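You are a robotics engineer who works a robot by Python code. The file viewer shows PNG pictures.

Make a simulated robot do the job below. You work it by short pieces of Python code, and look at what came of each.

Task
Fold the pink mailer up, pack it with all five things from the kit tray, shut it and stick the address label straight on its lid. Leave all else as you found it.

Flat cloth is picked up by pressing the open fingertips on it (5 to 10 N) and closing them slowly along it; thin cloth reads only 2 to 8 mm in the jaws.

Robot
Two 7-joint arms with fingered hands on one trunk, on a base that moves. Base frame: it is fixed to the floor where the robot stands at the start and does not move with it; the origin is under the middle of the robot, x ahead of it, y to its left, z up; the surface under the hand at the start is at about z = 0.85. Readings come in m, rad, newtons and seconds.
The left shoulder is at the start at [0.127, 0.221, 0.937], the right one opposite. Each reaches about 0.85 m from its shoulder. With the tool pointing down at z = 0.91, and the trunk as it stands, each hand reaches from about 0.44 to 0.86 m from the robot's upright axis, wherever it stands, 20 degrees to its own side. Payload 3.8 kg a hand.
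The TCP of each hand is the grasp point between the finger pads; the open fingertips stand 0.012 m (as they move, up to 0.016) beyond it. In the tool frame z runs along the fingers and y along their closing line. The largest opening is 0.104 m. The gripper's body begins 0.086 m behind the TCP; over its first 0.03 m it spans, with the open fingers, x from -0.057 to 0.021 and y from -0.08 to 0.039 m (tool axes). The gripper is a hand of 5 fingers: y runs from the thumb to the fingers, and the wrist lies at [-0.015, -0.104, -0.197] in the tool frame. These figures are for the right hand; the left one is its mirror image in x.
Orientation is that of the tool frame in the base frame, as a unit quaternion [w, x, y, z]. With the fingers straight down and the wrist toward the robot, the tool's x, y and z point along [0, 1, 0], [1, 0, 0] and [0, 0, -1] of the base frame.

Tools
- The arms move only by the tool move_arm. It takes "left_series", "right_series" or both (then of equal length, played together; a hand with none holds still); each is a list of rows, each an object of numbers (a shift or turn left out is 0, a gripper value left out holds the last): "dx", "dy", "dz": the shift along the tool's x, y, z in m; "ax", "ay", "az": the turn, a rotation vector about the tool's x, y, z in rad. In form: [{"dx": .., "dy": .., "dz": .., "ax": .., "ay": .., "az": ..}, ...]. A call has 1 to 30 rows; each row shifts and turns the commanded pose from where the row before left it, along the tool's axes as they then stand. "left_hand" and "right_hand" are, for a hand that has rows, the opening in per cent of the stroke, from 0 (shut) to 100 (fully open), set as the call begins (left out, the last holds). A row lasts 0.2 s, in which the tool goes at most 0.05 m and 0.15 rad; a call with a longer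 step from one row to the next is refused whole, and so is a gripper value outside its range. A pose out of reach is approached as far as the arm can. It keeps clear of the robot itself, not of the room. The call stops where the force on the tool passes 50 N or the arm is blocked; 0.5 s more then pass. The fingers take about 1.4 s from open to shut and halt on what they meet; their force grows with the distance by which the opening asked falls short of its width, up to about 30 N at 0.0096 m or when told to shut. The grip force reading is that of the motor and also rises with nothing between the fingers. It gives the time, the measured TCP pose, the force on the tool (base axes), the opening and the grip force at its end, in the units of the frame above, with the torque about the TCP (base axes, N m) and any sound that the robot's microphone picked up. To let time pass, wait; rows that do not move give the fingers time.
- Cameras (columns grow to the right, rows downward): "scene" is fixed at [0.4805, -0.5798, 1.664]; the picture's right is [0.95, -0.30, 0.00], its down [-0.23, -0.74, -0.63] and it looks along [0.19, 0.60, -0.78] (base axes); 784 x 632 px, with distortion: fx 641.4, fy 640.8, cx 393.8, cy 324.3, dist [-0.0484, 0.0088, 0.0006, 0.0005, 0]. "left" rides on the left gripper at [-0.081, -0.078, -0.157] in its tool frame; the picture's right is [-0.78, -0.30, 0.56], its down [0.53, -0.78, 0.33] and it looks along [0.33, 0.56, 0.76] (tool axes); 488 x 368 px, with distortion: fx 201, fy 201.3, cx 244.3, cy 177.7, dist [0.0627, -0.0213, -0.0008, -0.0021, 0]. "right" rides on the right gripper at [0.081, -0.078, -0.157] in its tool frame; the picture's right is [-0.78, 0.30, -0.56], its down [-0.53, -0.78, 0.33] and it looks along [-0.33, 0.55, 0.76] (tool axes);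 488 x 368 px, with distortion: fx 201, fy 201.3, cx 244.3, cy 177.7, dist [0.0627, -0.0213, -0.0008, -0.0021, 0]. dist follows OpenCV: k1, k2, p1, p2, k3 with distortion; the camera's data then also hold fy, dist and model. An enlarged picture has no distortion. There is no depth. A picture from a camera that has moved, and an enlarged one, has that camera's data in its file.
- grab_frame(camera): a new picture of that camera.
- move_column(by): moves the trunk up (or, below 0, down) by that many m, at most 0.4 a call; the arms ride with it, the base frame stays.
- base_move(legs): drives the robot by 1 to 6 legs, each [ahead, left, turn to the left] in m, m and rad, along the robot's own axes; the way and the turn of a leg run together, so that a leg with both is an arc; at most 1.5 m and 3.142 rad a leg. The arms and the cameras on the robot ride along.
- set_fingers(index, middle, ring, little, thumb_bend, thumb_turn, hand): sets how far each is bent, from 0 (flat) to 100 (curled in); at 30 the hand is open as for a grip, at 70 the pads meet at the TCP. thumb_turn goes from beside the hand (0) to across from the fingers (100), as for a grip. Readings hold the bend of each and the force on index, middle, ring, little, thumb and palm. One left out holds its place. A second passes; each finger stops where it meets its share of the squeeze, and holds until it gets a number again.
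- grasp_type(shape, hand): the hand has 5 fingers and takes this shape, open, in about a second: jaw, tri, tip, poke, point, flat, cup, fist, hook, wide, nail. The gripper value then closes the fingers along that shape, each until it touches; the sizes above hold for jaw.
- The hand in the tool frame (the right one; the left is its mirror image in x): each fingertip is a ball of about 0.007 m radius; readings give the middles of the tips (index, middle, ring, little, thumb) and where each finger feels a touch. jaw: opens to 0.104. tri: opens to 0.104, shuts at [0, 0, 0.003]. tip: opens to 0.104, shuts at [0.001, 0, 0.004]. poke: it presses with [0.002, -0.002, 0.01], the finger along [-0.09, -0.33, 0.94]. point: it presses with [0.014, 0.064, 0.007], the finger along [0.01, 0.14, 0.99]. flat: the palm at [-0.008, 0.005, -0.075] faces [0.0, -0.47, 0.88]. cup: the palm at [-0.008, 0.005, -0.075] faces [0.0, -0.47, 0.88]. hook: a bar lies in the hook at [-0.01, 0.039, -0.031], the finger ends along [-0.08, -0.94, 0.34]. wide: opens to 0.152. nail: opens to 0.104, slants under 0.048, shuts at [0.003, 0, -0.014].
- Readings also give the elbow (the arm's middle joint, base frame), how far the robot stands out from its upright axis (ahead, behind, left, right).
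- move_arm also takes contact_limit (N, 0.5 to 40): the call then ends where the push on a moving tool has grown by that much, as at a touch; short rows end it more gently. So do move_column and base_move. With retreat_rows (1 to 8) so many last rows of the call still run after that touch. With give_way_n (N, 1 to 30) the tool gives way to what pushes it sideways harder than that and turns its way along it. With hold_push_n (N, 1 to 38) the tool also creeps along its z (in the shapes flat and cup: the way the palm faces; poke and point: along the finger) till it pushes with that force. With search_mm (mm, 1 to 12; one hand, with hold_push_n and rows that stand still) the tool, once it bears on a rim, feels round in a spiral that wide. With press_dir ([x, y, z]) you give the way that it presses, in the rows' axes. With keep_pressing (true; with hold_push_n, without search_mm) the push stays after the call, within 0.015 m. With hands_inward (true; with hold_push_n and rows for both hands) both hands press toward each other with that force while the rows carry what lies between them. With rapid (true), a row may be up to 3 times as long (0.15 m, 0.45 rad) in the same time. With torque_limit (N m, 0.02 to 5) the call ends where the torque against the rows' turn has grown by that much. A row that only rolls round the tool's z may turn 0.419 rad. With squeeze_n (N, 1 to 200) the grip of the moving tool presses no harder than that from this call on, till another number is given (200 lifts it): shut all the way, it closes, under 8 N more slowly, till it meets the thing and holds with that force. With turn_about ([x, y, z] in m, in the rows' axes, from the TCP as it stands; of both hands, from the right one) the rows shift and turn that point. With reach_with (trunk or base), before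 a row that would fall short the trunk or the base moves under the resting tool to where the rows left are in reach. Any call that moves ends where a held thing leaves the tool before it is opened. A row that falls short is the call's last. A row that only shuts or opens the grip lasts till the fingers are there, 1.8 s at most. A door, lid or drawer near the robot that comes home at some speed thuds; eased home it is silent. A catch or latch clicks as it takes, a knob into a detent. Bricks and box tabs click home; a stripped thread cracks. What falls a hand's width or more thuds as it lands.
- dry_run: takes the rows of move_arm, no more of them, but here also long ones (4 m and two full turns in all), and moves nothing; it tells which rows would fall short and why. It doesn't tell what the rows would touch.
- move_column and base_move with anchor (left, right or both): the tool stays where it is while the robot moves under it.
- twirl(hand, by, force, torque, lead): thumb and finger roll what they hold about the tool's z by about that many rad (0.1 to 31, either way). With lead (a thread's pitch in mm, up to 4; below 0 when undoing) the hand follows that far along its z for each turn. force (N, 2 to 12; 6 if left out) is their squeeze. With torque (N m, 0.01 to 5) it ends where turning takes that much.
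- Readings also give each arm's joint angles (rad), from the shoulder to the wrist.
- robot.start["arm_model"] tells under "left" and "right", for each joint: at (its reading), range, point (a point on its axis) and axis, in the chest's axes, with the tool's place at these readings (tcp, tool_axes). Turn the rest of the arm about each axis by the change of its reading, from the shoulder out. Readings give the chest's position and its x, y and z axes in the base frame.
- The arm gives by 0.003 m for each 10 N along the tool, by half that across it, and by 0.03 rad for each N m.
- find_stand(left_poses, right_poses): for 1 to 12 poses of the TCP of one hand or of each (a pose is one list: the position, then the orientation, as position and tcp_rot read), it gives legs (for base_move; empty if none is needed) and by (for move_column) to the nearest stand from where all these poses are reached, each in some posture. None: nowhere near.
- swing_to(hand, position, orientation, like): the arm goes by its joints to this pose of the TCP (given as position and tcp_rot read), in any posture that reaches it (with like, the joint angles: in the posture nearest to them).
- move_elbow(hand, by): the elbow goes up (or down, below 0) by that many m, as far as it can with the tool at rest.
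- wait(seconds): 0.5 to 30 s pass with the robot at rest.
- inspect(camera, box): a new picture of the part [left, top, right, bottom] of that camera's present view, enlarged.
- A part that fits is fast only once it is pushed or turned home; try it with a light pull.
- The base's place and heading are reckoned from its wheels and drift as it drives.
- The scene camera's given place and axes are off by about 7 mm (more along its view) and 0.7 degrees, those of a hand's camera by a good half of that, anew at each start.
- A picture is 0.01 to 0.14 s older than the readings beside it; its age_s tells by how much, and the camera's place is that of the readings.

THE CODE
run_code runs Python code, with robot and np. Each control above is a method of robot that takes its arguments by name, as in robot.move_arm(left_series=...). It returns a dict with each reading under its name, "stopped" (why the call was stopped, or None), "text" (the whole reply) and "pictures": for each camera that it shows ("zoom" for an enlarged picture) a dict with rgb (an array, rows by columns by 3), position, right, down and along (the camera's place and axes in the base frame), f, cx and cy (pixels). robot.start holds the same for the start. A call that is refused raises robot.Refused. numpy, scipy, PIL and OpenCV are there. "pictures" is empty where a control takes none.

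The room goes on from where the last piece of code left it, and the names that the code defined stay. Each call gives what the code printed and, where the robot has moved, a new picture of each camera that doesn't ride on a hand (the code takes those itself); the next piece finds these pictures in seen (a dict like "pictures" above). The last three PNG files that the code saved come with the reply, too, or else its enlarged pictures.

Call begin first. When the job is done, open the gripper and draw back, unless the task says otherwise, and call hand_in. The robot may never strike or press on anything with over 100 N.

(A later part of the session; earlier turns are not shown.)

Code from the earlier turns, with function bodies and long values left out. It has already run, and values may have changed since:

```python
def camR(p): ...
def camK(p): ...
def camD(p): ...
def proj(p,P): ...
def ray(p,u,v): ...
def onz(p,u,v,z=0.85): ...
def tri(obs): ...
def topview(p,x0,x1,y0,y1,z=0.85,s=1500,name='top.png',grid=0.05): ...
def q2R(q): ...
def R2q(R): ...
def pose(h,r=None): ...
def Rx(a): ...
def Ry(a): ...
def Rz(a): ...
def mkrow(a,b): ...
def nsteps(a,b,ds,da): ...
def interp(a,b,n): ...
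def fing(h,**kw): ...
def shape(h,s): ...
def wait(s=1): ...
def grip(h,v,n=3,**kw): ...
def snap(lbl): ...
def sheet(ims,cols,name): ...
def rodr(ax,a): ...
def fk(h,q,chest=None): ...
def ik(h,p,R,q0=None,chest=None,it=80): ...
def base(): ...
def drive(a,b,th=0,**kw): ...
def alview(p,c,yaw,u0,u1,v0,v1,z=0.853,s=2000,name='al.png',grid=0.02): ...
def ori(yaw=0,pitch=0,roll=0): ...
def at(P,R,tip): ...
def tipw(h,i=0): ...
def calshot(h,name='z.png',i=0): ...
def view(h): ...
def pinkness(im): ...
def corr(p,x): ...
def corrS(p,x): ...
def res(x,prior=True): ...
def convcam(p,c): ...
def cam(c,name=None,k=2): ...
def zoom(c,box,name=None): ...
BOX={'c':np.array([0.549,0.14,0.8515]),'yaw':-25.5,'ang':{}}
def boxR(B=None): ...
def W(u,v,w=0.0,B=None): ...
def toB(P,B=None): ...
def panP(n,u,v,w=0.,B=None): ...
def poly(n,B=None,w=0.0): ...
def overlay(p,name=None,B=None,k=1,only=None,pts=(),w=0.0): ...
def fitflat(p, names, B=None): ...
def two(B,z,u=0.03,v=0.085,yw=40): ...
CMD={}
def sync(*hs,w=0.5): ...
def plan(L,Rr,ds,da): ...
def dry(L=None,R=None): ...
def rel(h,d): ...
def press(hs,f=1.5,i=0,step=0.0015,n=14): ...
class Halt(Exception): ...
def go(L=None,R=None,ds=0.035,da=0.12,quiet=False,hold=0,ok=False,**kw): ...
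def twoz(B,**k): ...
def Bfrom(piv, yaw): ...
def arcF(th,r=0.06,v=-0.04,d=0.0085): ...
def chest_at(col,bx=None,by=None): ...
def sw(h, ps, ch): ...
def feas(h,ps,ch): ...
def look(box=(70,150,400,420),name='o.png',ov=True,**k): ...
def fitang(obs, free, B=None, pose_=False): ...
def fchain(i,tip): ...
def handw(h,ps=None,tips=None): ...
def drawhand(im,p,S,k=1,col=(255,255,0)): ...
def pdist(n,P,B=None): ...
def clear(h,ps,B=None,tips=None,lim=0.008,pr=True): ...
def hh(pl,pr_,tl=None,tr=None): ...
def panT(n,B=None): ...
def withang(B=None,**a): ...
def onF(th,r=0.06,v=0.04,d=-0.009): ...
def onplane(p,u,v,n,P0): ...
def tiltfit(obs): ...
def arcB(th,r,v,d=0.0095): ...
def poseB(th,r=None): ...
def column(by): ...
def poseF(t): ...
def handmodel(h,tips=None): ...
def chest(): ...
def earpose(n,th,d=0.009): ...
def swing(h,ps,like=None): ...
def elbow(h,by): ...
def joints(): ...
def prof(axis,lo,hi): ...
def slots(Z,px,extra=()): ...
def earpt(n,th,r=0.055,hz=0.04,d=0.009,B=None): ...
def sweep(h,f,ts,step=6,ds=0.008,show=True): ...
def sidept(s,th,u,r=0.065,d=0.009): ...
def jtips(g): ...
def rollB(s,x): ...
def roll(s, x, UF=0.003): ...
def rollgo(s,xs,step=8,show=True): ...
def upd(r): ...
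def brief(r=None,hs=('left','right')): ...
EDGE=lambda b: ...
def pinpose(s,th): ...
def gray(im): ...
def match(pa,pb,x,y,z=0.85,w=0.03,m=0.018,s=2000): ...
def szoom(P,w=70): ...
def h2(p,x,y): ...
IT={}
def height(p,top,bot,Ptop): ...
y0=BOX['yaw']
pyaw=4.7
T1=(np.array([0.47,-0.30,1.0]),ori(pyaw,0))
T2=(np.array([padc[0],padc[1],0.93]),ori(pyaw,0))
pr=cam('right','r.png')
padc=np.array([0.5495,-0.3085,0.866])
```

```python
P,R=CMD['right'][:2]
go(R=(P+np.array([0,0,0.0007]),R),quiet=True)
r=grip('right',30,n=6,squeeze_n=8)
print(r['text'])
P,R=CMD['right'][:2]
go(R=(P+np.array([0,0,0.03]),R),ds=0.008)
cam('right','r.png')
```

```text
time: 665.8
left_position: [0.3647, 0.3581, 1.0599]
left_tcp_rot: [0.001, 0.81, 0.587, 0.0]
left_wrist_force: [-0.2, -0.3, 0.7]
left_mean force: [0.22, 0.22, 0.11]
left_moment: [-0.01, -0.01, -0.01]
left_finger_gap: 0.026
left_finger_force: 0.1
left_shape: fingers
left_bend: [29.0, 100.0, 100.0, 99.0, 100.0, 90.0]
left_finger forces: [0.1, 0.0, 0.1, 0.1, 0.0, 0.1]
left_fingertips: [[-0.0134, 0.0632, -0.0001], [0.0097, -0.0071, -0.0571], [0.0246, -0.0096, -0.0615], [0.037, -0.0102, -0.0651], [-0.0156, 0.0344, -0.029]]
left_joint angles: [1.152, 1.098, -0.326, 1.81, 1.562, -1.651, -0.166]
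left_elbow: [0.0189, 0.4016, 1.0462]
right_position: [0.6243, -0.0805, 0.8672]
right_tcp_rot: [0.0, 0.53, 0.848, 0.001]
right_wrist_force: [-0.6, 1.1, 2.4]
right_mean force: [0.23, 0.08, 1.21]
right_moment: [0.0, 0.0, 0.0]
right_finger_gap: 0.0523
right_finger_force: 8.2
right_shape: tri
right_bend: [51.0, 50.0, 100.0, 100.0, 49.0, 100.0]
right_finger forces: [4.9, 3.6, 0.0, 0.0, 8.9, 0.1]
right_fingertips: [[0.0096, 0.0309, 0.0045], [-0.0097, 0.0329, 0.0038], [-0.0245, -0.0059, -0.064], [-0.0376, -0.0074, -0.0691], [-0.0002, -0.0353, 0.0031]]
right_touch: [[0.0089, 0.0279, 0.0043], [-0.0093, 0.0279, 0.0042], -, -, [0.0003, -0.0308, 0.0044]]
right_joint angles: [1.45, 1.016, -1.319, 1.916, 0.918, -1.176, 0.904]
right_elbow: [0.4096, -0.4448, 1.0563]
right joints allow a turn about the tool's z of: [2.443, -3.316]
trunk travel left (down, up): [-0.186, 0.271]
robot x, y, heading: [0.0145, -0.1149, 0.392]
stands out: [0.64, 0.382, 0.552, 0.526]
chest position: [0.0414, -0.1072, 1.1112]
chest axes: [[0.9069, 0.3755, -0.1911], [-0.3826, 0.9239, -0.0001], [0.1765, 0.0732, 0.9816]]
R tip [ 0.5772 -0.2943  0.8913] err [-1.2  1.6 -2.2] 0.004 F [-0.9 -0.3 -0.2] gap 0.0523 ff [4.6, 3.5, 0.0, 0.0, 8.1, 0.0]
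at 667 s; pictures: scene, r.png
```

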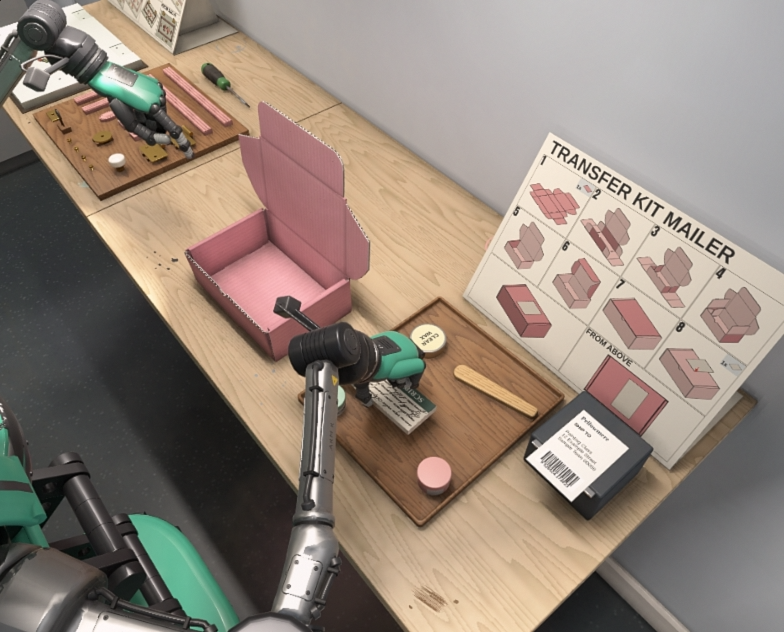

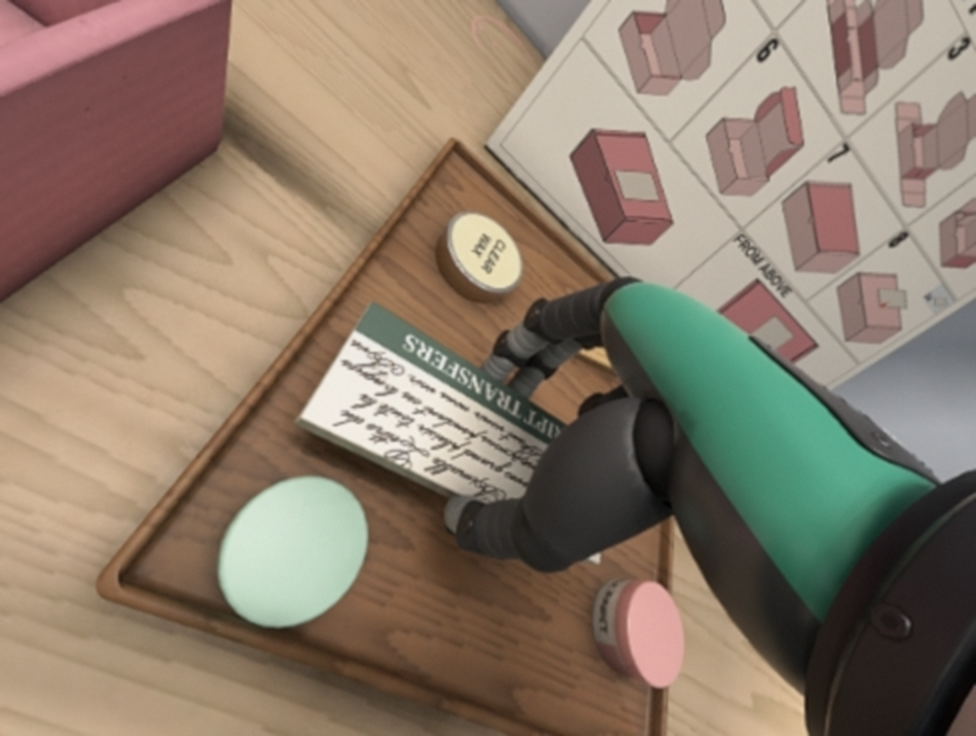

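```python
y0=BOX['yaw']
go(L=(np.array([0.45,0.28,1.06]),ori(-25,0)),quiet=True)
path=[(np.array([0.53,-0.3085,0.98]),ori(pyaw,0)),(np.array([0.51,-0.2,0.98]),ori(y0,0)),(W(-0.01,0,0.128),ori(y0,0)),(W(0.002,0,0.10),ori(y0,0))]
go(R=path,ds=0.025)
go(R=(W(0.004,0,0.03),ori(y0,0)),ds=0.015,hold=1)
pr=cam('right','r.png'); look(ov=False)
```

```text
R tip [ 0.5625 -0.0045  0.9449] err [ 0.3  1.1 -1.8] 0.009 F [-0.4 -0.6 -0.6] gap 0.0516 ff [4.6, 3.3, 0.0, 0.0, 7.9, 0.0]
R tip [ 0.5626 -0.0062  0.8752] err [-1.6 -0.8 -1.6] 0.009 F [-0.4  0.7 -1.4] gap 0.0517 ff [4.7, 3.3, 0.0, 0.1, 8.0, 0.0]
at 674 s; pictures: scene, r.png, o.png
```

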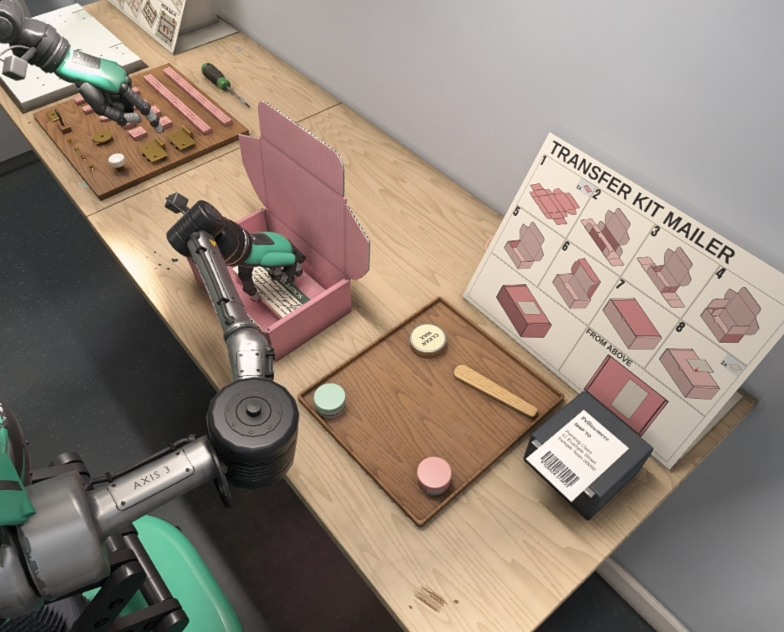

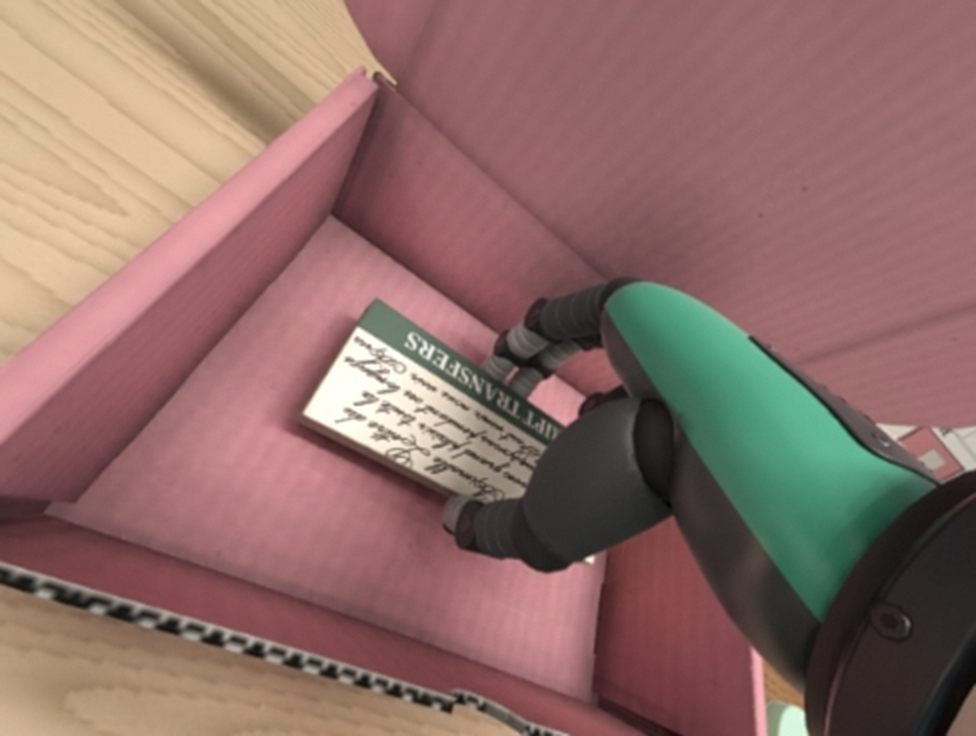

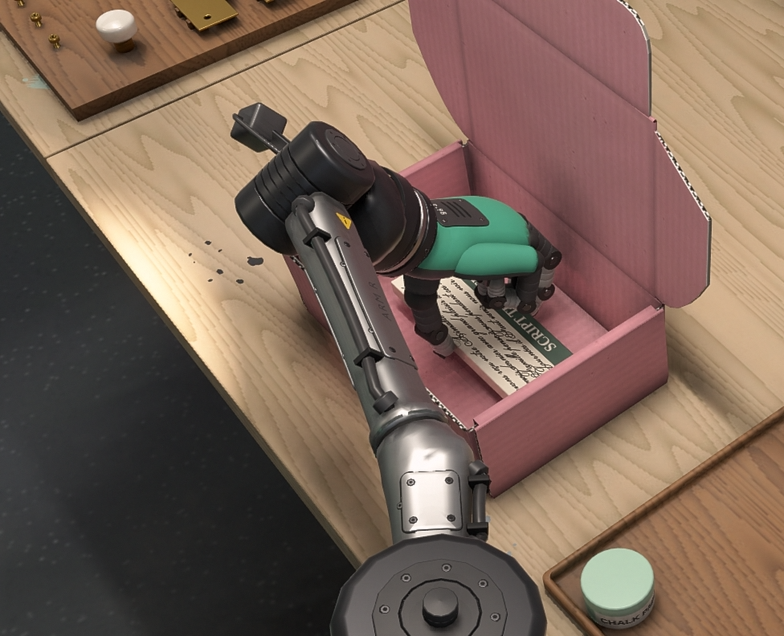

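```python
r=go(R=(W(0.006,0,0.008),ori(y0,0)),ds=0.003,contact_limit=1.5,ok=True)
print(toB(pose('right')[0]))
grip('right',62,n=3)
go(R=(W(0.004,0,0.05),ori(y0,0)),ds=0.01)
pr=cam('right','r.png')
topview(pr,0.43,0.63,-0.15,0.12,z=0.863,s=2800,name='top.png')
```

```text
[676] stopped in row 7 (right hand): the force on the tool changed by as much as was asked; the commanded pose now lies on the row's line, as far along as the tool got
R tip [ 0.5647 -0.004   0.8604] err [-1.5  1.3  5.6] 0.009 F [-0.   0.4 -0.2] gap 0.0517 ff [4.5, 3.7, 0.0, 0.0, 8.2, 0.1]
[0.0043 0.0012 0.0135]
R tip [ 0.5714 -0.007   0.8986] err [-0.9 -0.8  0.6] 0.007 F [0.2 1.2 0.2] gap 0.0651 ff [0.0, 0.0, 0.0, 0.0, 0.0, 0.0]
at 679 s; pictures: scene, r.png, top.png
```

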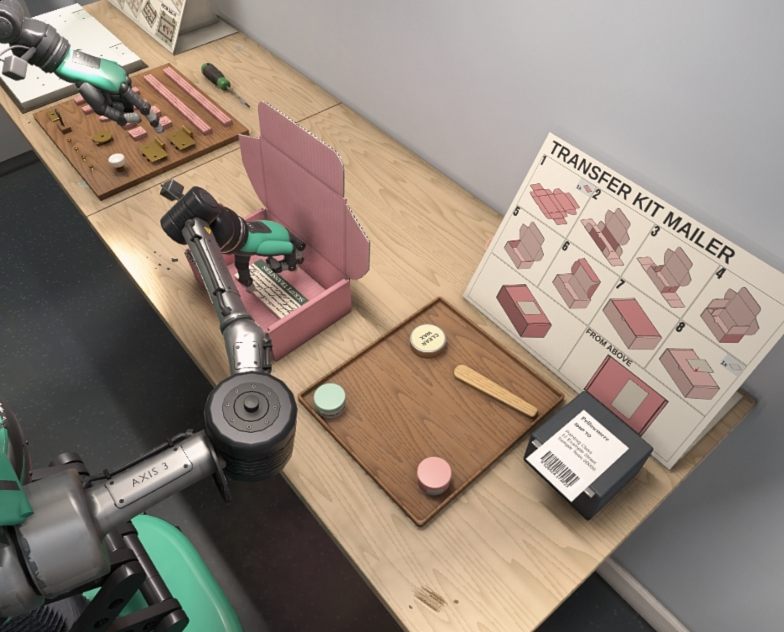

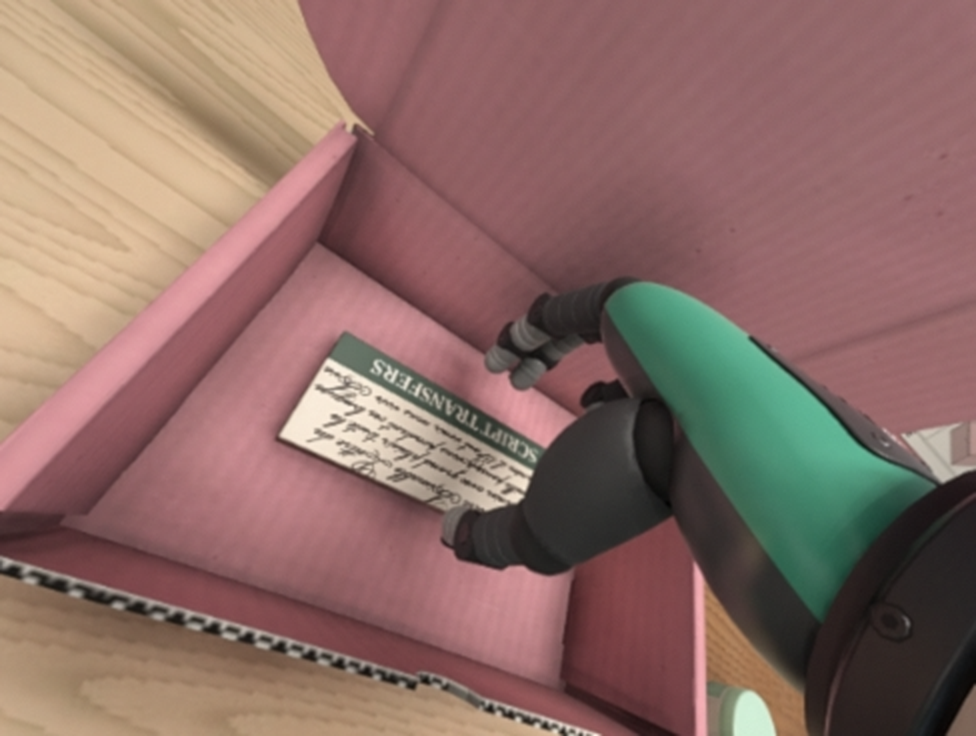

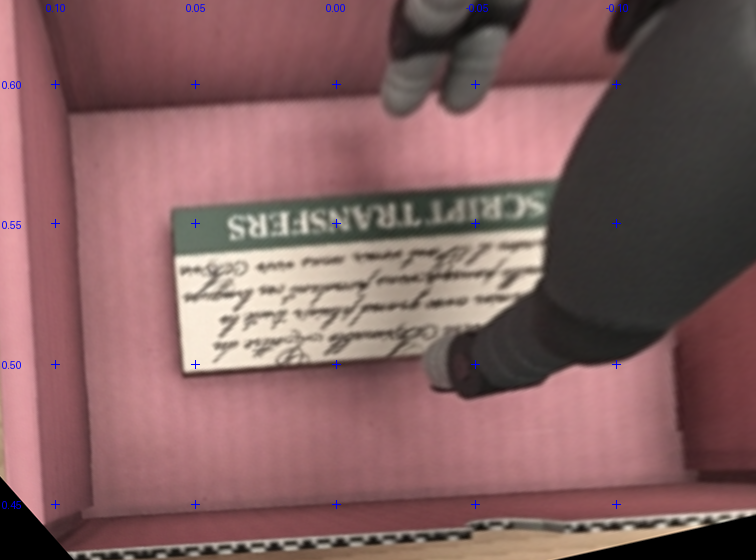

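```python
for pt in (-10,0,10):
  for u in (-0.045,-0.04,0.0):
    print(pt,u,end=' '); clear('right',(W(u,0,0.0145),ori(y0,pt)),tips=jtips(0),lim=0.02)
print('thumb push, open 62')
for u in (0.0,0.02,0.045):
  for pt in (0,15,25):
    print(pt,u,end=' '); clear('right',(W(u,0,0.0145),ori(y0,pt)),tips=jtips(20),lim=0.02)
```

```text
-10 -0.045 r ['base:ix3 -0', 'F:th1 -3', 'table:ix3 3']
-10 -0.04 r ['base:ix3 -0', 'F:th1 2', 'table:ix3 3']
-10 0.0 r ['base:ix3 -0', 'B:md1 19', 'table:ix3 3']
0 -0.045 r ['base:ix3 1', 'F:th1 -13', 'table:ix3 4']
0 -0.04 r ['base:ix3 1', 'F:th1 -8', 'table:ix3 4']
0 0.0 r ['base:ix3 1', 'table:ix3 4']
10 -0.045 r ['base:th3 0', 'F:th2 -11', 'table:th3 3']
10 -0.04 r ['base:th3 0', 'F:th1 -13', 'table:th3 3']
10 0.0 r ['base:th3 0', 'table:th3 3']
thumb push, open 62
0 0.0 r ['base:ix3 2', 'B:md1 18', 'table:ix3 5']
15 0.0 r ['base:th3 -2', 'F:th1 11', 'table:th3 1']
25 0.0 r ['base:th3 -5', 'F:th1 -3', 'table:th3 -2']
0 0.02 r ['base:ix3 2', 'B:md1 -2', 'lid:md1 12', 'table:ix3 5']
15 0.02 r ['base:th3 -2', 'B:md1 7', 'lid:md1 16', 'table:th3 1']
25 0.02 r ['base:th3 -5', 'F:wrist 6', 'B:md1 15', 'lid:md1 19', 'table:th3 -2']
0 0.045 r ['base:ix3 2', 'B:lt1 -11', 'lid:md1 -10', 'table:ix3 5']
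15 0.045 r ['base:th3 -2', 'B:rg1 -11', 'lid:md1 -1', 'table:th3 1']
25 0.045 r ['base:th3 -5', 'F:wrist 3', 'B:md1 -10', 'lid:md1 2', 'table:th3 -2']
at 679 s; pictures: none, as the robot has not moved
```

```python
r=fing('right',index=100,middle=100,ring=100,little=100,thumb_bend=40,thumb_turn=100)
r=fing('right',thumb_bend=62)
print(r['right_bend'],r['right_fingertips'],r['right_finger forces'])
tp=np.array(r['right_fingertips'])
for u in (-0.018,0.0,0.024):
    print(u,end=' '); clear('right',(W(u,0,0.0145),ori(y0,0)),tips=tp,lim=0.02)
```

```text
[74.0, 74.0, 100.0, 100.0, 62.0, 100.0] [[0.0061, 0.0003, -0.002], [-0.0095, 0.0051, -0.0075], [-0.0258, -0.0101, -0.0619], [-0.0357, -0.0104, -0.0682], [-0.0001, -0.0186, 0.0025]] [0.1, 0.0, 0.1, 0.0, 0.0, 0.0]
-0.018 r ['base:th3 4', 'F:th1 9', 'table:th3 7']
0.0 r ['base:th3 4', 'table:th3 7']
0.024 r ['base:th3 4', 'B:md1 -1', 'lid:md1 12', 'table:th3 7']
at 682 s; pictures: scene
```

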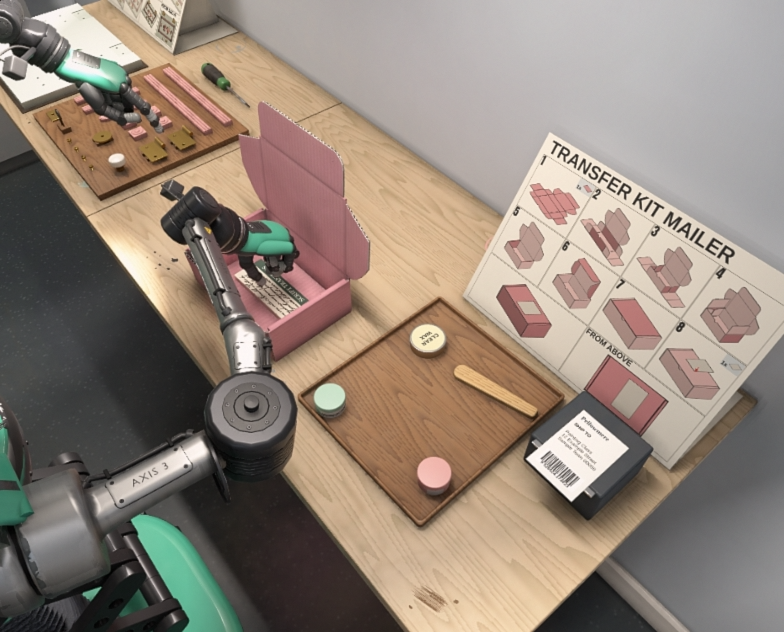

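```python
r=fing('right',thumb_bend=32)
print(r['right_bend'])
r=fing('right',index=100,middle=100); print(r['right_bend'])
r=wait(0.6); print(r['right_bend'])
r=fing('right',thumb_bend=62)
print(r['right_bend'],r['right_fingertips'],r['right_finger forces'])
tp=np.array(r['right_fingertips'])
for u in (-0.018,0.0,0.024):
    print(u,end=' '); clear('right',(W(u,0,0.0145),ori(y0,0)),tips=tp,lim=0.02)
cam('right','r.png');
```

```text
[81.0, 82.0, 100.0, 100.0, 32.0, 98.0]
[84.0, 90.0, 100.0, 100.0, 33.0, 99.0]
[85.0, 92.0, 100.0, 100.0, 33.0, 99.0]
[86.0, 94.0, 100.0, 100.0, 36.0, 100.0] [[0.0033, -0.0182, -0.0293], [-0.0095, -0.0164, -0.0467], [-0.0258, -0.0101, -0.0619], [-0.0357, -0.0104, -0.0682], [-0.003, -0.0374, 0.0047]] [0.1, 0.0, 0.0, 0.1, 0.0, 0.1]
-0.018 r ['base:th3 1', 'F:th2 2', 'table:th3 4']
0.0 r ['base:th3 1', 'F:th2 19', 'table:th3 4']
0.024 r ['base:th3 1', 'B:md1 17', 'lid:md1 16', 'table:th3 4']
at 686 s; pictures: scene, r.png
```

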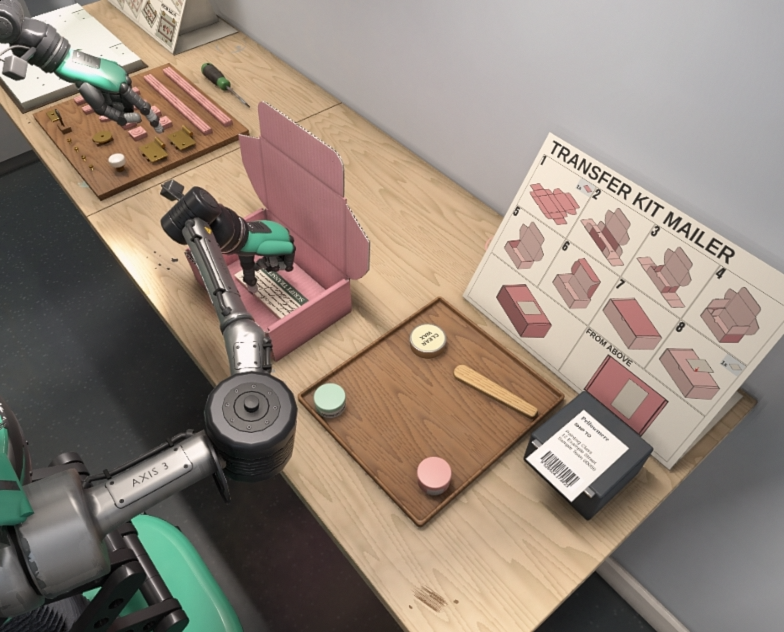

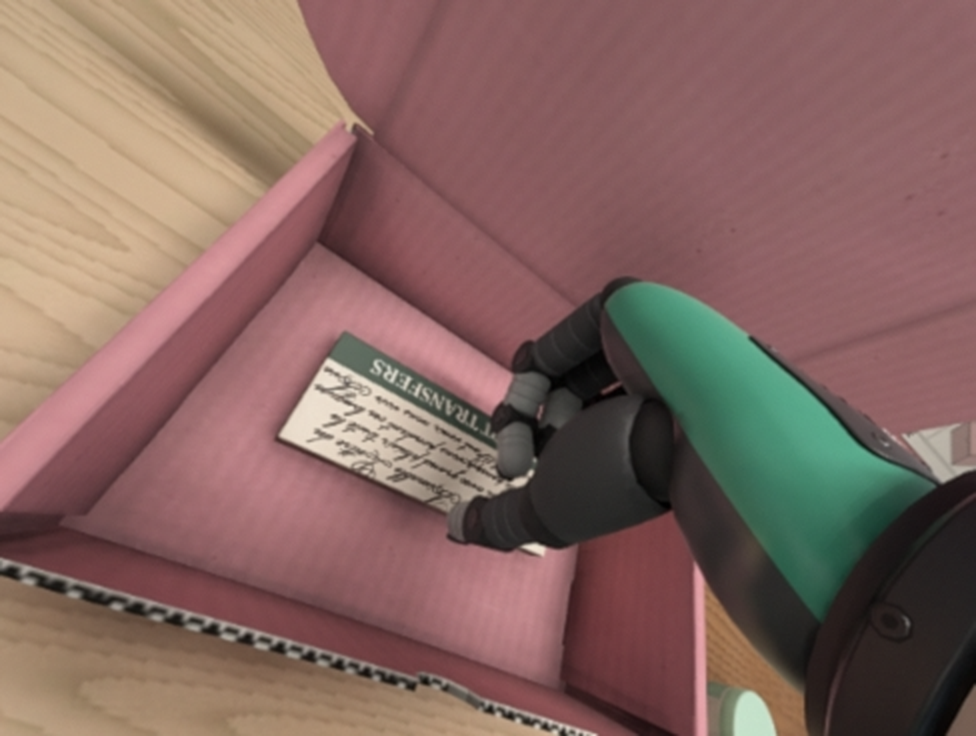

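```python
r=wait(2.0)
print(r['right_bend'],r['right_fingertips'],r['right_finger forces'])
tp=np.array(r['right_fingertips'])
Rr=ori(y0,0)
for ut in (-0.038,0.005):
    ps=at(W(ut,0,0.0105),Rr,tp[4]); print(toB(ps[0]),end=' '); clear('right',ps,tips=tp,lim=0.02)
```

```text
[89.0, 98.0, 100.0, 100.0, 38.0, 100.0] [[0.0035, -0.0171, -0.0352], [-0.0095, -0.0098, -0.0537], [-0.0258, -0.0101, -0.0619], [-0.0357, -0.0104, -0.0682], [0.0001, -0.0279, 0.0048]] [0.1, 0.0, 0.0, 0.0, 0.1, 0.1]
[-0.0101 -0.0001  0.0153] r ['base:th3 2', 'F:th1 14', 'table:th3 5']
[ 0.0329 -0.0001  0.0153] r ['base:th3 2', 'B:md1 9', 'lid:md1 7', 'table:th3 5']
at 688 s; pictures: scene
```

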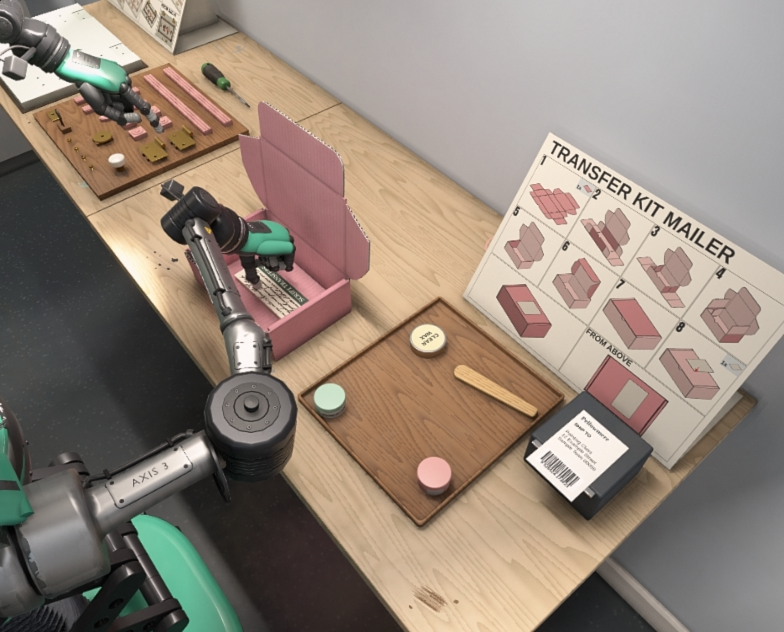

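```python
for i in range(4):
    r=wait(1.5); t2=np.array(r['right_fingertips']); print(r['right_bend'],t2[4],r['right_finger forces'])
    if np.abs(t2-tp)[4].max()<0.001: tp=t2; break
    tp=t2
for ut in (-0.038,0.005):
    ps=at(W(ut,0,0.0105),Rr,tp[4]); print(toB(ps[0]),end=' '); clear('right',ps,tips=tp,lim=0.02)
```

```text
[92.0, 100.0, 100.0, 100.0, 38.0, 100.0] [ 0.0001 -0.0279  0.0048] [0.0, 0.1, 0.1, 0.1, 0.0, 0.0]
[-0.0101 -0.0001  0.0153] r ['base:th3 2', 'F:th1 14', 'table:th3 5']
[ 0.0329 -0.0001  0.0153] r ['base:th3 2', 'B:md1 9', 'lid:md1 7', 'table:th3 5']
at 690 s; pictures: scene
```

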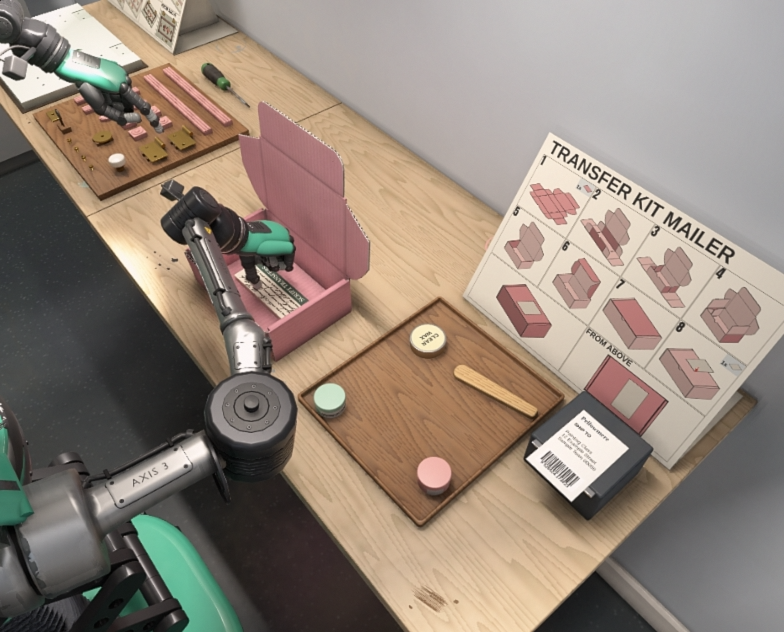

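```python
sync('right')
go(R=[at(W(-0.039,0,0.035),Rr,tp[4]),at(W(-0.039,0,0.018),Rr,tp[4])],ds=0.01,quiet=True)
go(R=at(W(-0.039,0,0.0095),Rr,tp[4]),ds=0.002,contact_limit=1.5,ok=True)
print(toB(tipw('right',4)))
w_=toB(tipw('right',4))[2]
P,R=CMD['right'][:2]
d=boxR(BOX)[:,0] if False else np.array([np.cos(np.radians(y0)),np.sin(np.radians(y0)),0])
go(R=(P+d*0.042,R),ds=0.004,contact_limit=2.5,ok=True)
print(toB(tipw('right',4)))
pr=cam('right','r.png')
topview(pr,0.43,0.63,-0.15,0.12,z=0.863,s=2800,name='top.png')
```

```text
[694] stopped in row 5 (right hand): the force on the tool changed by as much as was asked; the commanded pose now lies on the row's line, as far along as the tool got
R tip [ 0.5088 -0.0141  0.9201] err [-0.2 -0.3  0.2] 0.007 F [-0.2 -0.   0.8] gap 0.048 ff [0.1, 0.0, 0.0, 0.1, 0.7, 0.0]
[-0.0418  0.0006  0.0098]
R tip [ 0.5539 -0.0112  0.9247] err [-1.   0.2  2.1] 0.0 F [-0.8 -0.3 -0.2] gap 0.0535 ff [0.0, 0.1, 0.0, 0.0, 0.1, 0.0]
[-0.0029  0.0001  0.011 ]
at 697 s; pictures: scene, r.png, top.png
```

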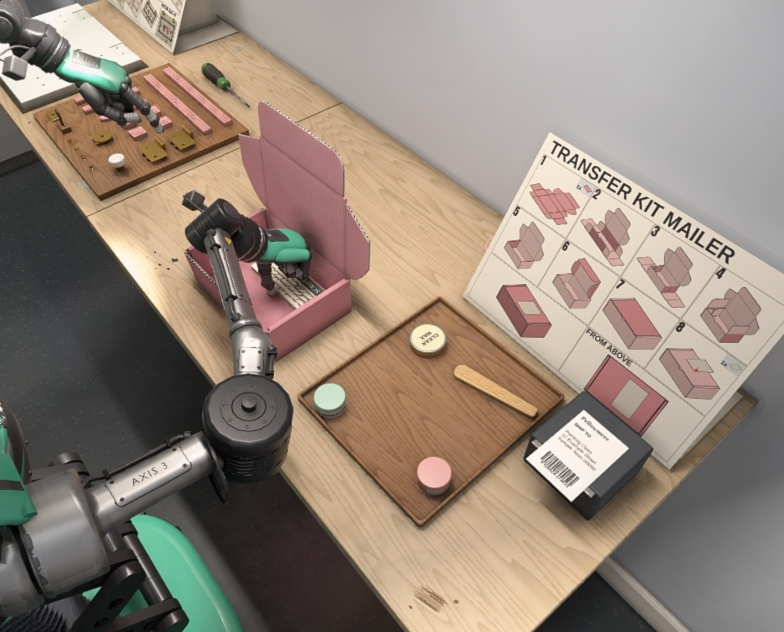

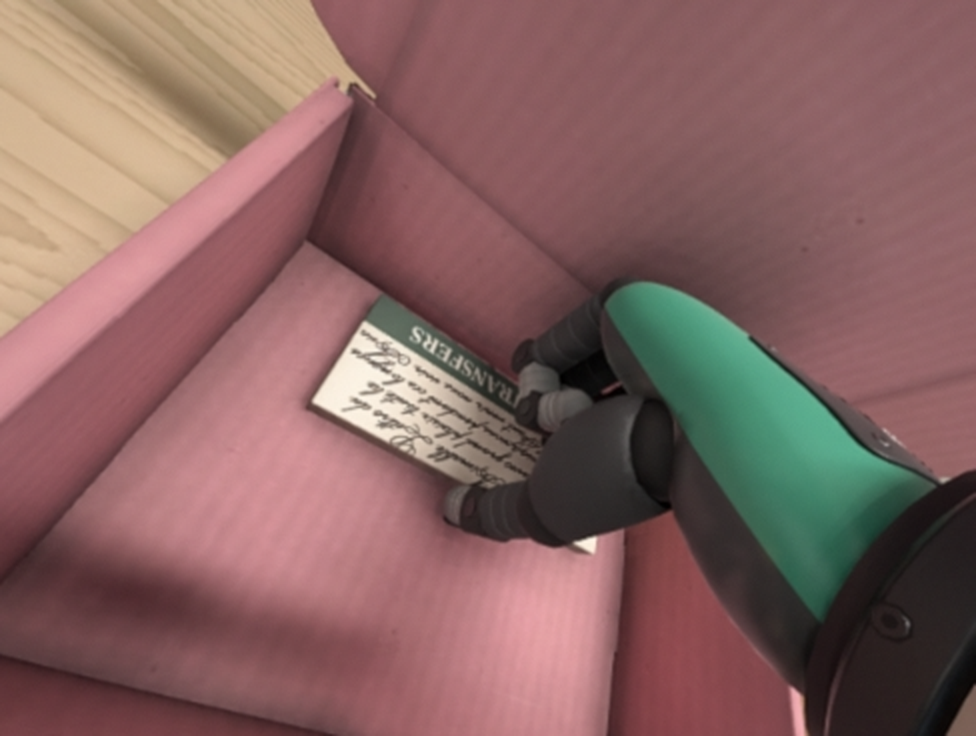

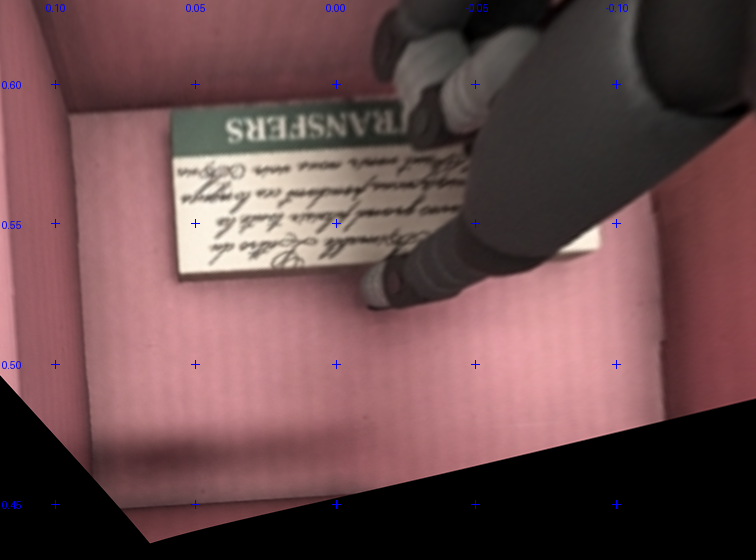

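```python
P,R=CMD['right'][:2]
go(R=(P+d*0.005,R),ds=0.003,contact_limit=2.5,ok=True)
P,R=CMD['right'][:2]
go(R=[(P-d*0.012+np.array([0,0,0.004]),R),(P-d*0.03+np.array([0,0,0.05]),R),(P-d*0.04+np.array([0,0,0.125]),R)],ds=0.015)
pr=cam('right','r.png')
go(R=[(np.array([0.51,-0.22,0.99]),ori(5,0)),(np.array([0.60,-0.36,0.97]),ori(13.5,0))],squeeze_n=200)
r=shape('right','nail'); grip('right',36,n=3)
print(r['text'][-900:])
pr=cam('right','r2.png')
```

```text
R tip [ 0.5601 -0.0109  0.9217] err [ 0.2  0.3 -0.9] 0.0 F [ 0.3  0.1 -0.2] gap 0.0535 ff [0.0, 0.0, 0.0, 0.0, 0.1, 0.1]
R tip [ 0.5186 -0.0132  1.0481] err [-1.3  0.3  0.5] 0.003 F [ 0.5 -0.5  0.6] gap 0.0535 ff [0.0, 0.0, 0.0, 0.0, 0.1, 0.0]
R tip [ 0.5924 -0.3557  1.0263] err [-1.7  1.3 -0.4] 0.006 F [-0.  -0.3  0.1] gap 0.0535 ff [0.0, 0.0, 0.0, 0.0, 0.1, 0.0]
0.106]
left_elbow: [-0.0608, 0.3981, 1.074]
right_position: [0.6887, -0.1109, 0.9692]
right_tcp_rot: [-0.002, 0.461, 0.887, 0.0]
right_wrist_force: [-0.3, 0.1, -0.3]
right_moment: [0.03, -0.01, -0.03]
right_finger_gap: 0.0894
right_finger_force: 0.1
right_shape: nail
right_bend: [33.0, 94.0, 96.0, 98.0, 36.0, 100.0]
right_finger forces: [0.1, 0.1, 0.0, 0.0, 0.1, 0.0]
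right_fingertips: [[0.001, 0.055, 0.0027], [-0.0091, -0.0051, -0.0477], [-0.0257, -0.0079, -0.0568], [-0.0359, -0.0089, -0.0639], [-0.0004, -0.0582, 0.0011]]
right_joint angles: [1.576, 0.981, -1.15, 1.634, 1.236, -1.243, 0.407]
right_elbow: [0.4196, -0.4382, 1.0817]
trunk travel left (down, up): [-0.187, 0.269]
robot x, y, heading: [0.0145, -0.1149, 0.392]
stands out: [0.685, 0.382, 0.572, 0.523]
chest position: [0.0401, -0.1077, 1.1112]
chest axes: [[0.907, 0.3755, -0.1907], [-0.3825, 0.9239, 0.0], [0.1762, 0.073, 0.9816]]
at 706 s; pictures: scene, r.png, r2.png
```

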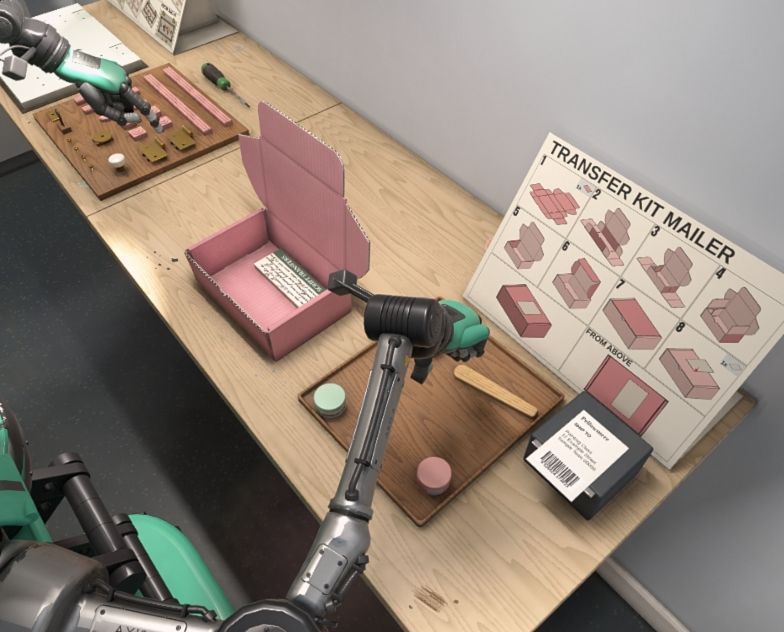

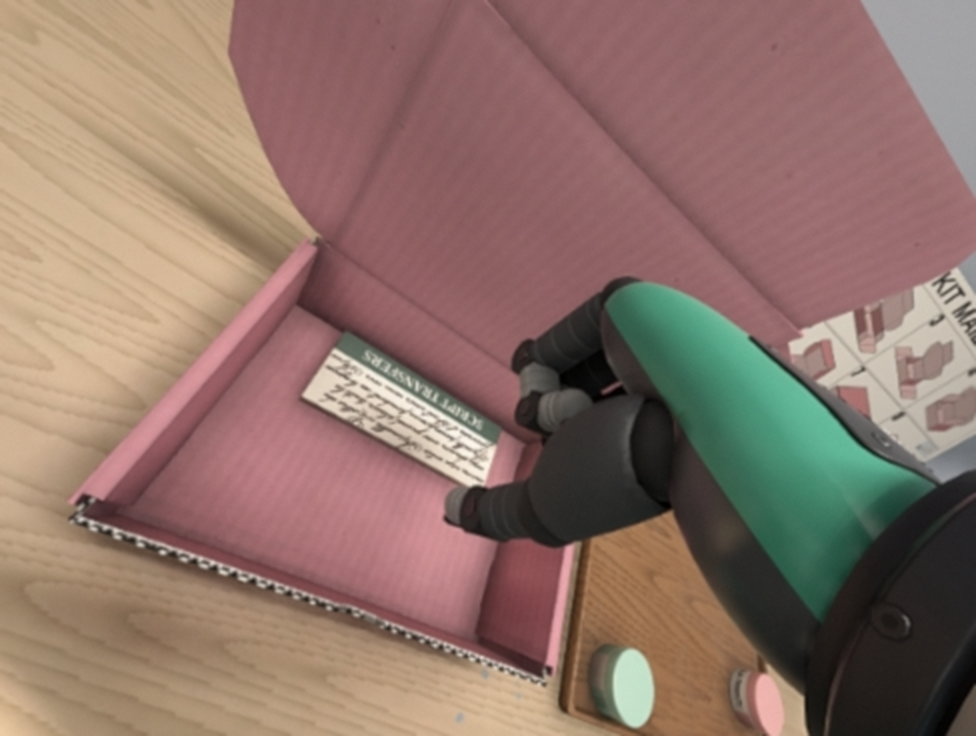

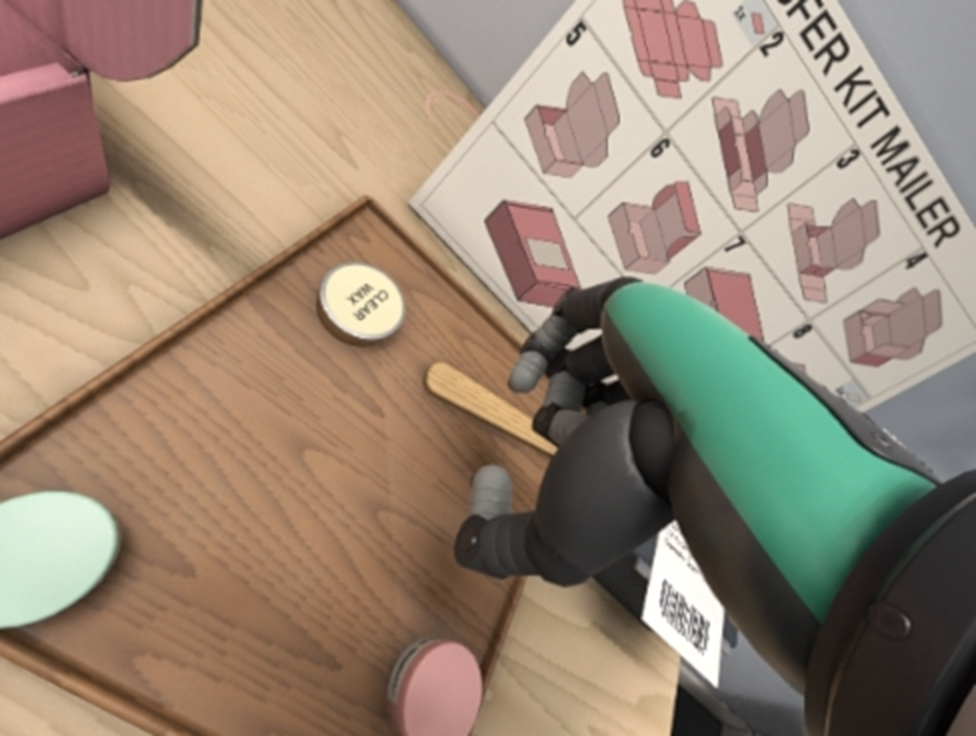

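```python
r=wait(0.5); print(r['right_finger_gap'],r['right_fingertips'])
go(R=(np.array([0.615,-0.45,0.96]),ori(5,0)),hold=1)
pr=cam('right',False)
topview(pr,0.62,0.76,-0.50,-0.29,z=0.863,s=3600,name='t1.png',grid=0.02)
zs=zoom('scene',(430,340,560,440),'z.png')
topview(zs,0.62,0.76,-0.50,-0.29,z=0.863,s=3600,name='t2.png',grid=0.02)
```

```text
0.0372 [[0.0023, 0.0258, -0.0137], [-0.0088, -0.0041, -0.0461], [-0.0242, -0.0072, -0.0547], [-0.0359, -0.0078, -0.0621], [0.0018, -0.0273, -0.0149]]
R tip [ 0.6399 -0.4457  0.9757] err [-0.7 -0.   2.1] 0.009 F [ 0.1 -0.3 -0.8] gap 0.0372 ff [0.0, 0.0, 0.0, 0.1, 0.1, 0.0]
at 708 s; pictures: scene, t1.png, z.png, t2.png
```

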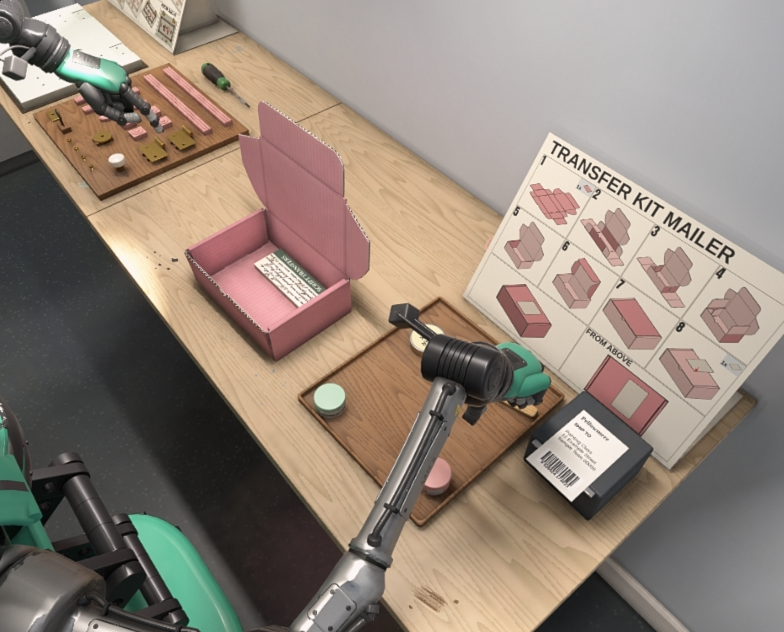

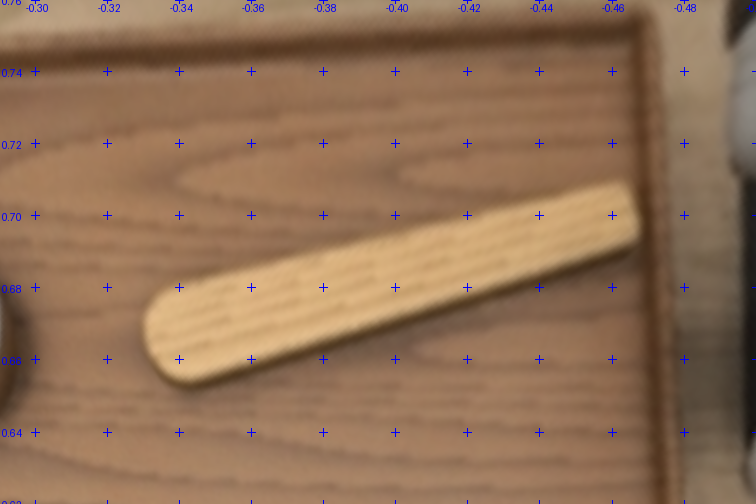

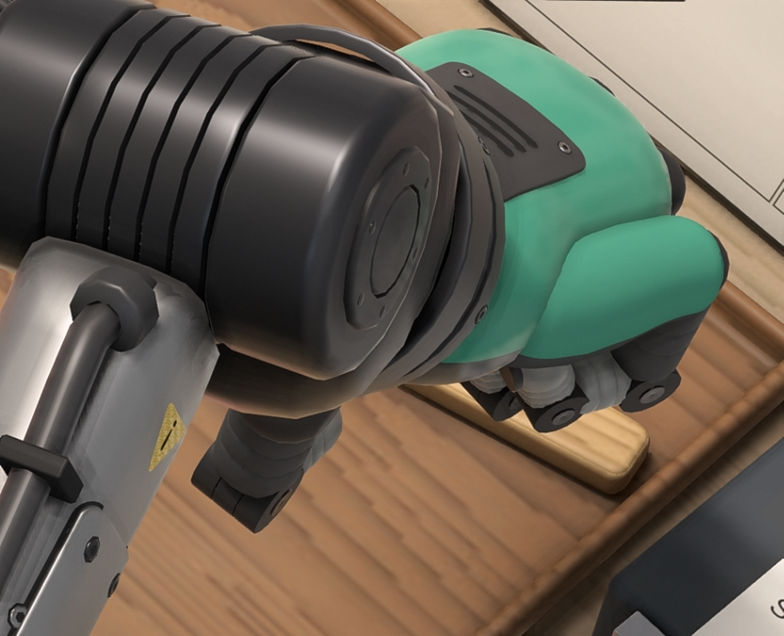

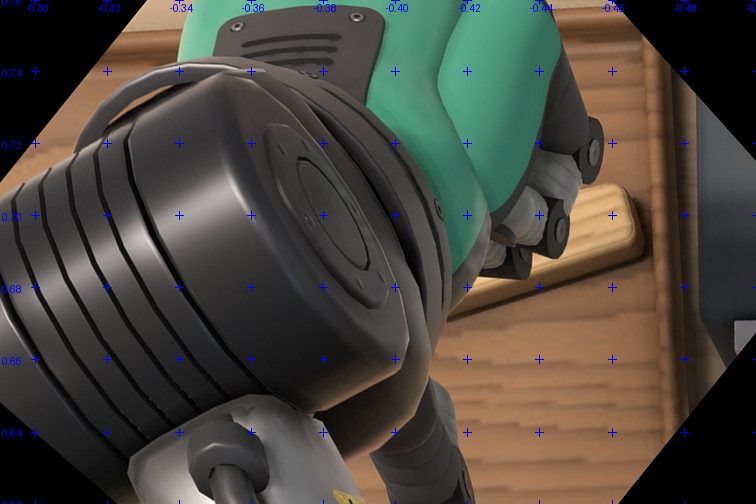

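```python
sc=np.array([0.683,-0.398,0.0]); Rs=ori(14.4,0); nm=np.array([0.002,-0.0007,-0.014])
sync('right')
go(R=[at(sc+[0,0,0.93],Rs,nm),at(sc+[0,0,0.885],Rs,nm)],ds=0.02,hold=2)
cam('right','r0.png')
r=go(R=at(sc+[0,0,0.856],Rs,nm),ds=0.003,contact_limit=2.0,ok=True)
print(pose('right')[0],[tipw('right',i) for i in (0,4)], r['right_finger forces'], r.get('right_touch'))
cam('right','r.png'); szoom(sc+[0,0,0.87])
```

```text
R tip [ 0.7072 -0.393   0.8805] err [-1.4 -1.8 -4.2] 0.005 F [-1.1 -0.2 -0.2] gap 0.0372 ff [0.0, 0.0, 0.0, 0.1, 0.1, 0.0]
  [713] stopped in row 10 (right hand): the force on the tool changed by as much as was asked; the commanded pose now lies on the row's line, as far along as the tool got
R tip [ 0.7084 -0.3919  0.8628] err [-0.2 -0.8  7.1] 0.005 F [-0.2  0.1  1. ] gap 0.0368 ff [0.8, 0.0, 0.0, 0.0, 0.1, 0.0]
[ 0.6839 -0.4006  0.8491] [array([ 0.7079, -0.3917,  0.8627]), array([ 0.657 , -0.4055,  0.8639])] [0.8, 0.0, 0.0, 0.0, 0.1, 0.0] [[0.0053, 0.0216, -0.0058], None, None, None, None]
at 713 s; pictures: scene, r0.png, r.png
```

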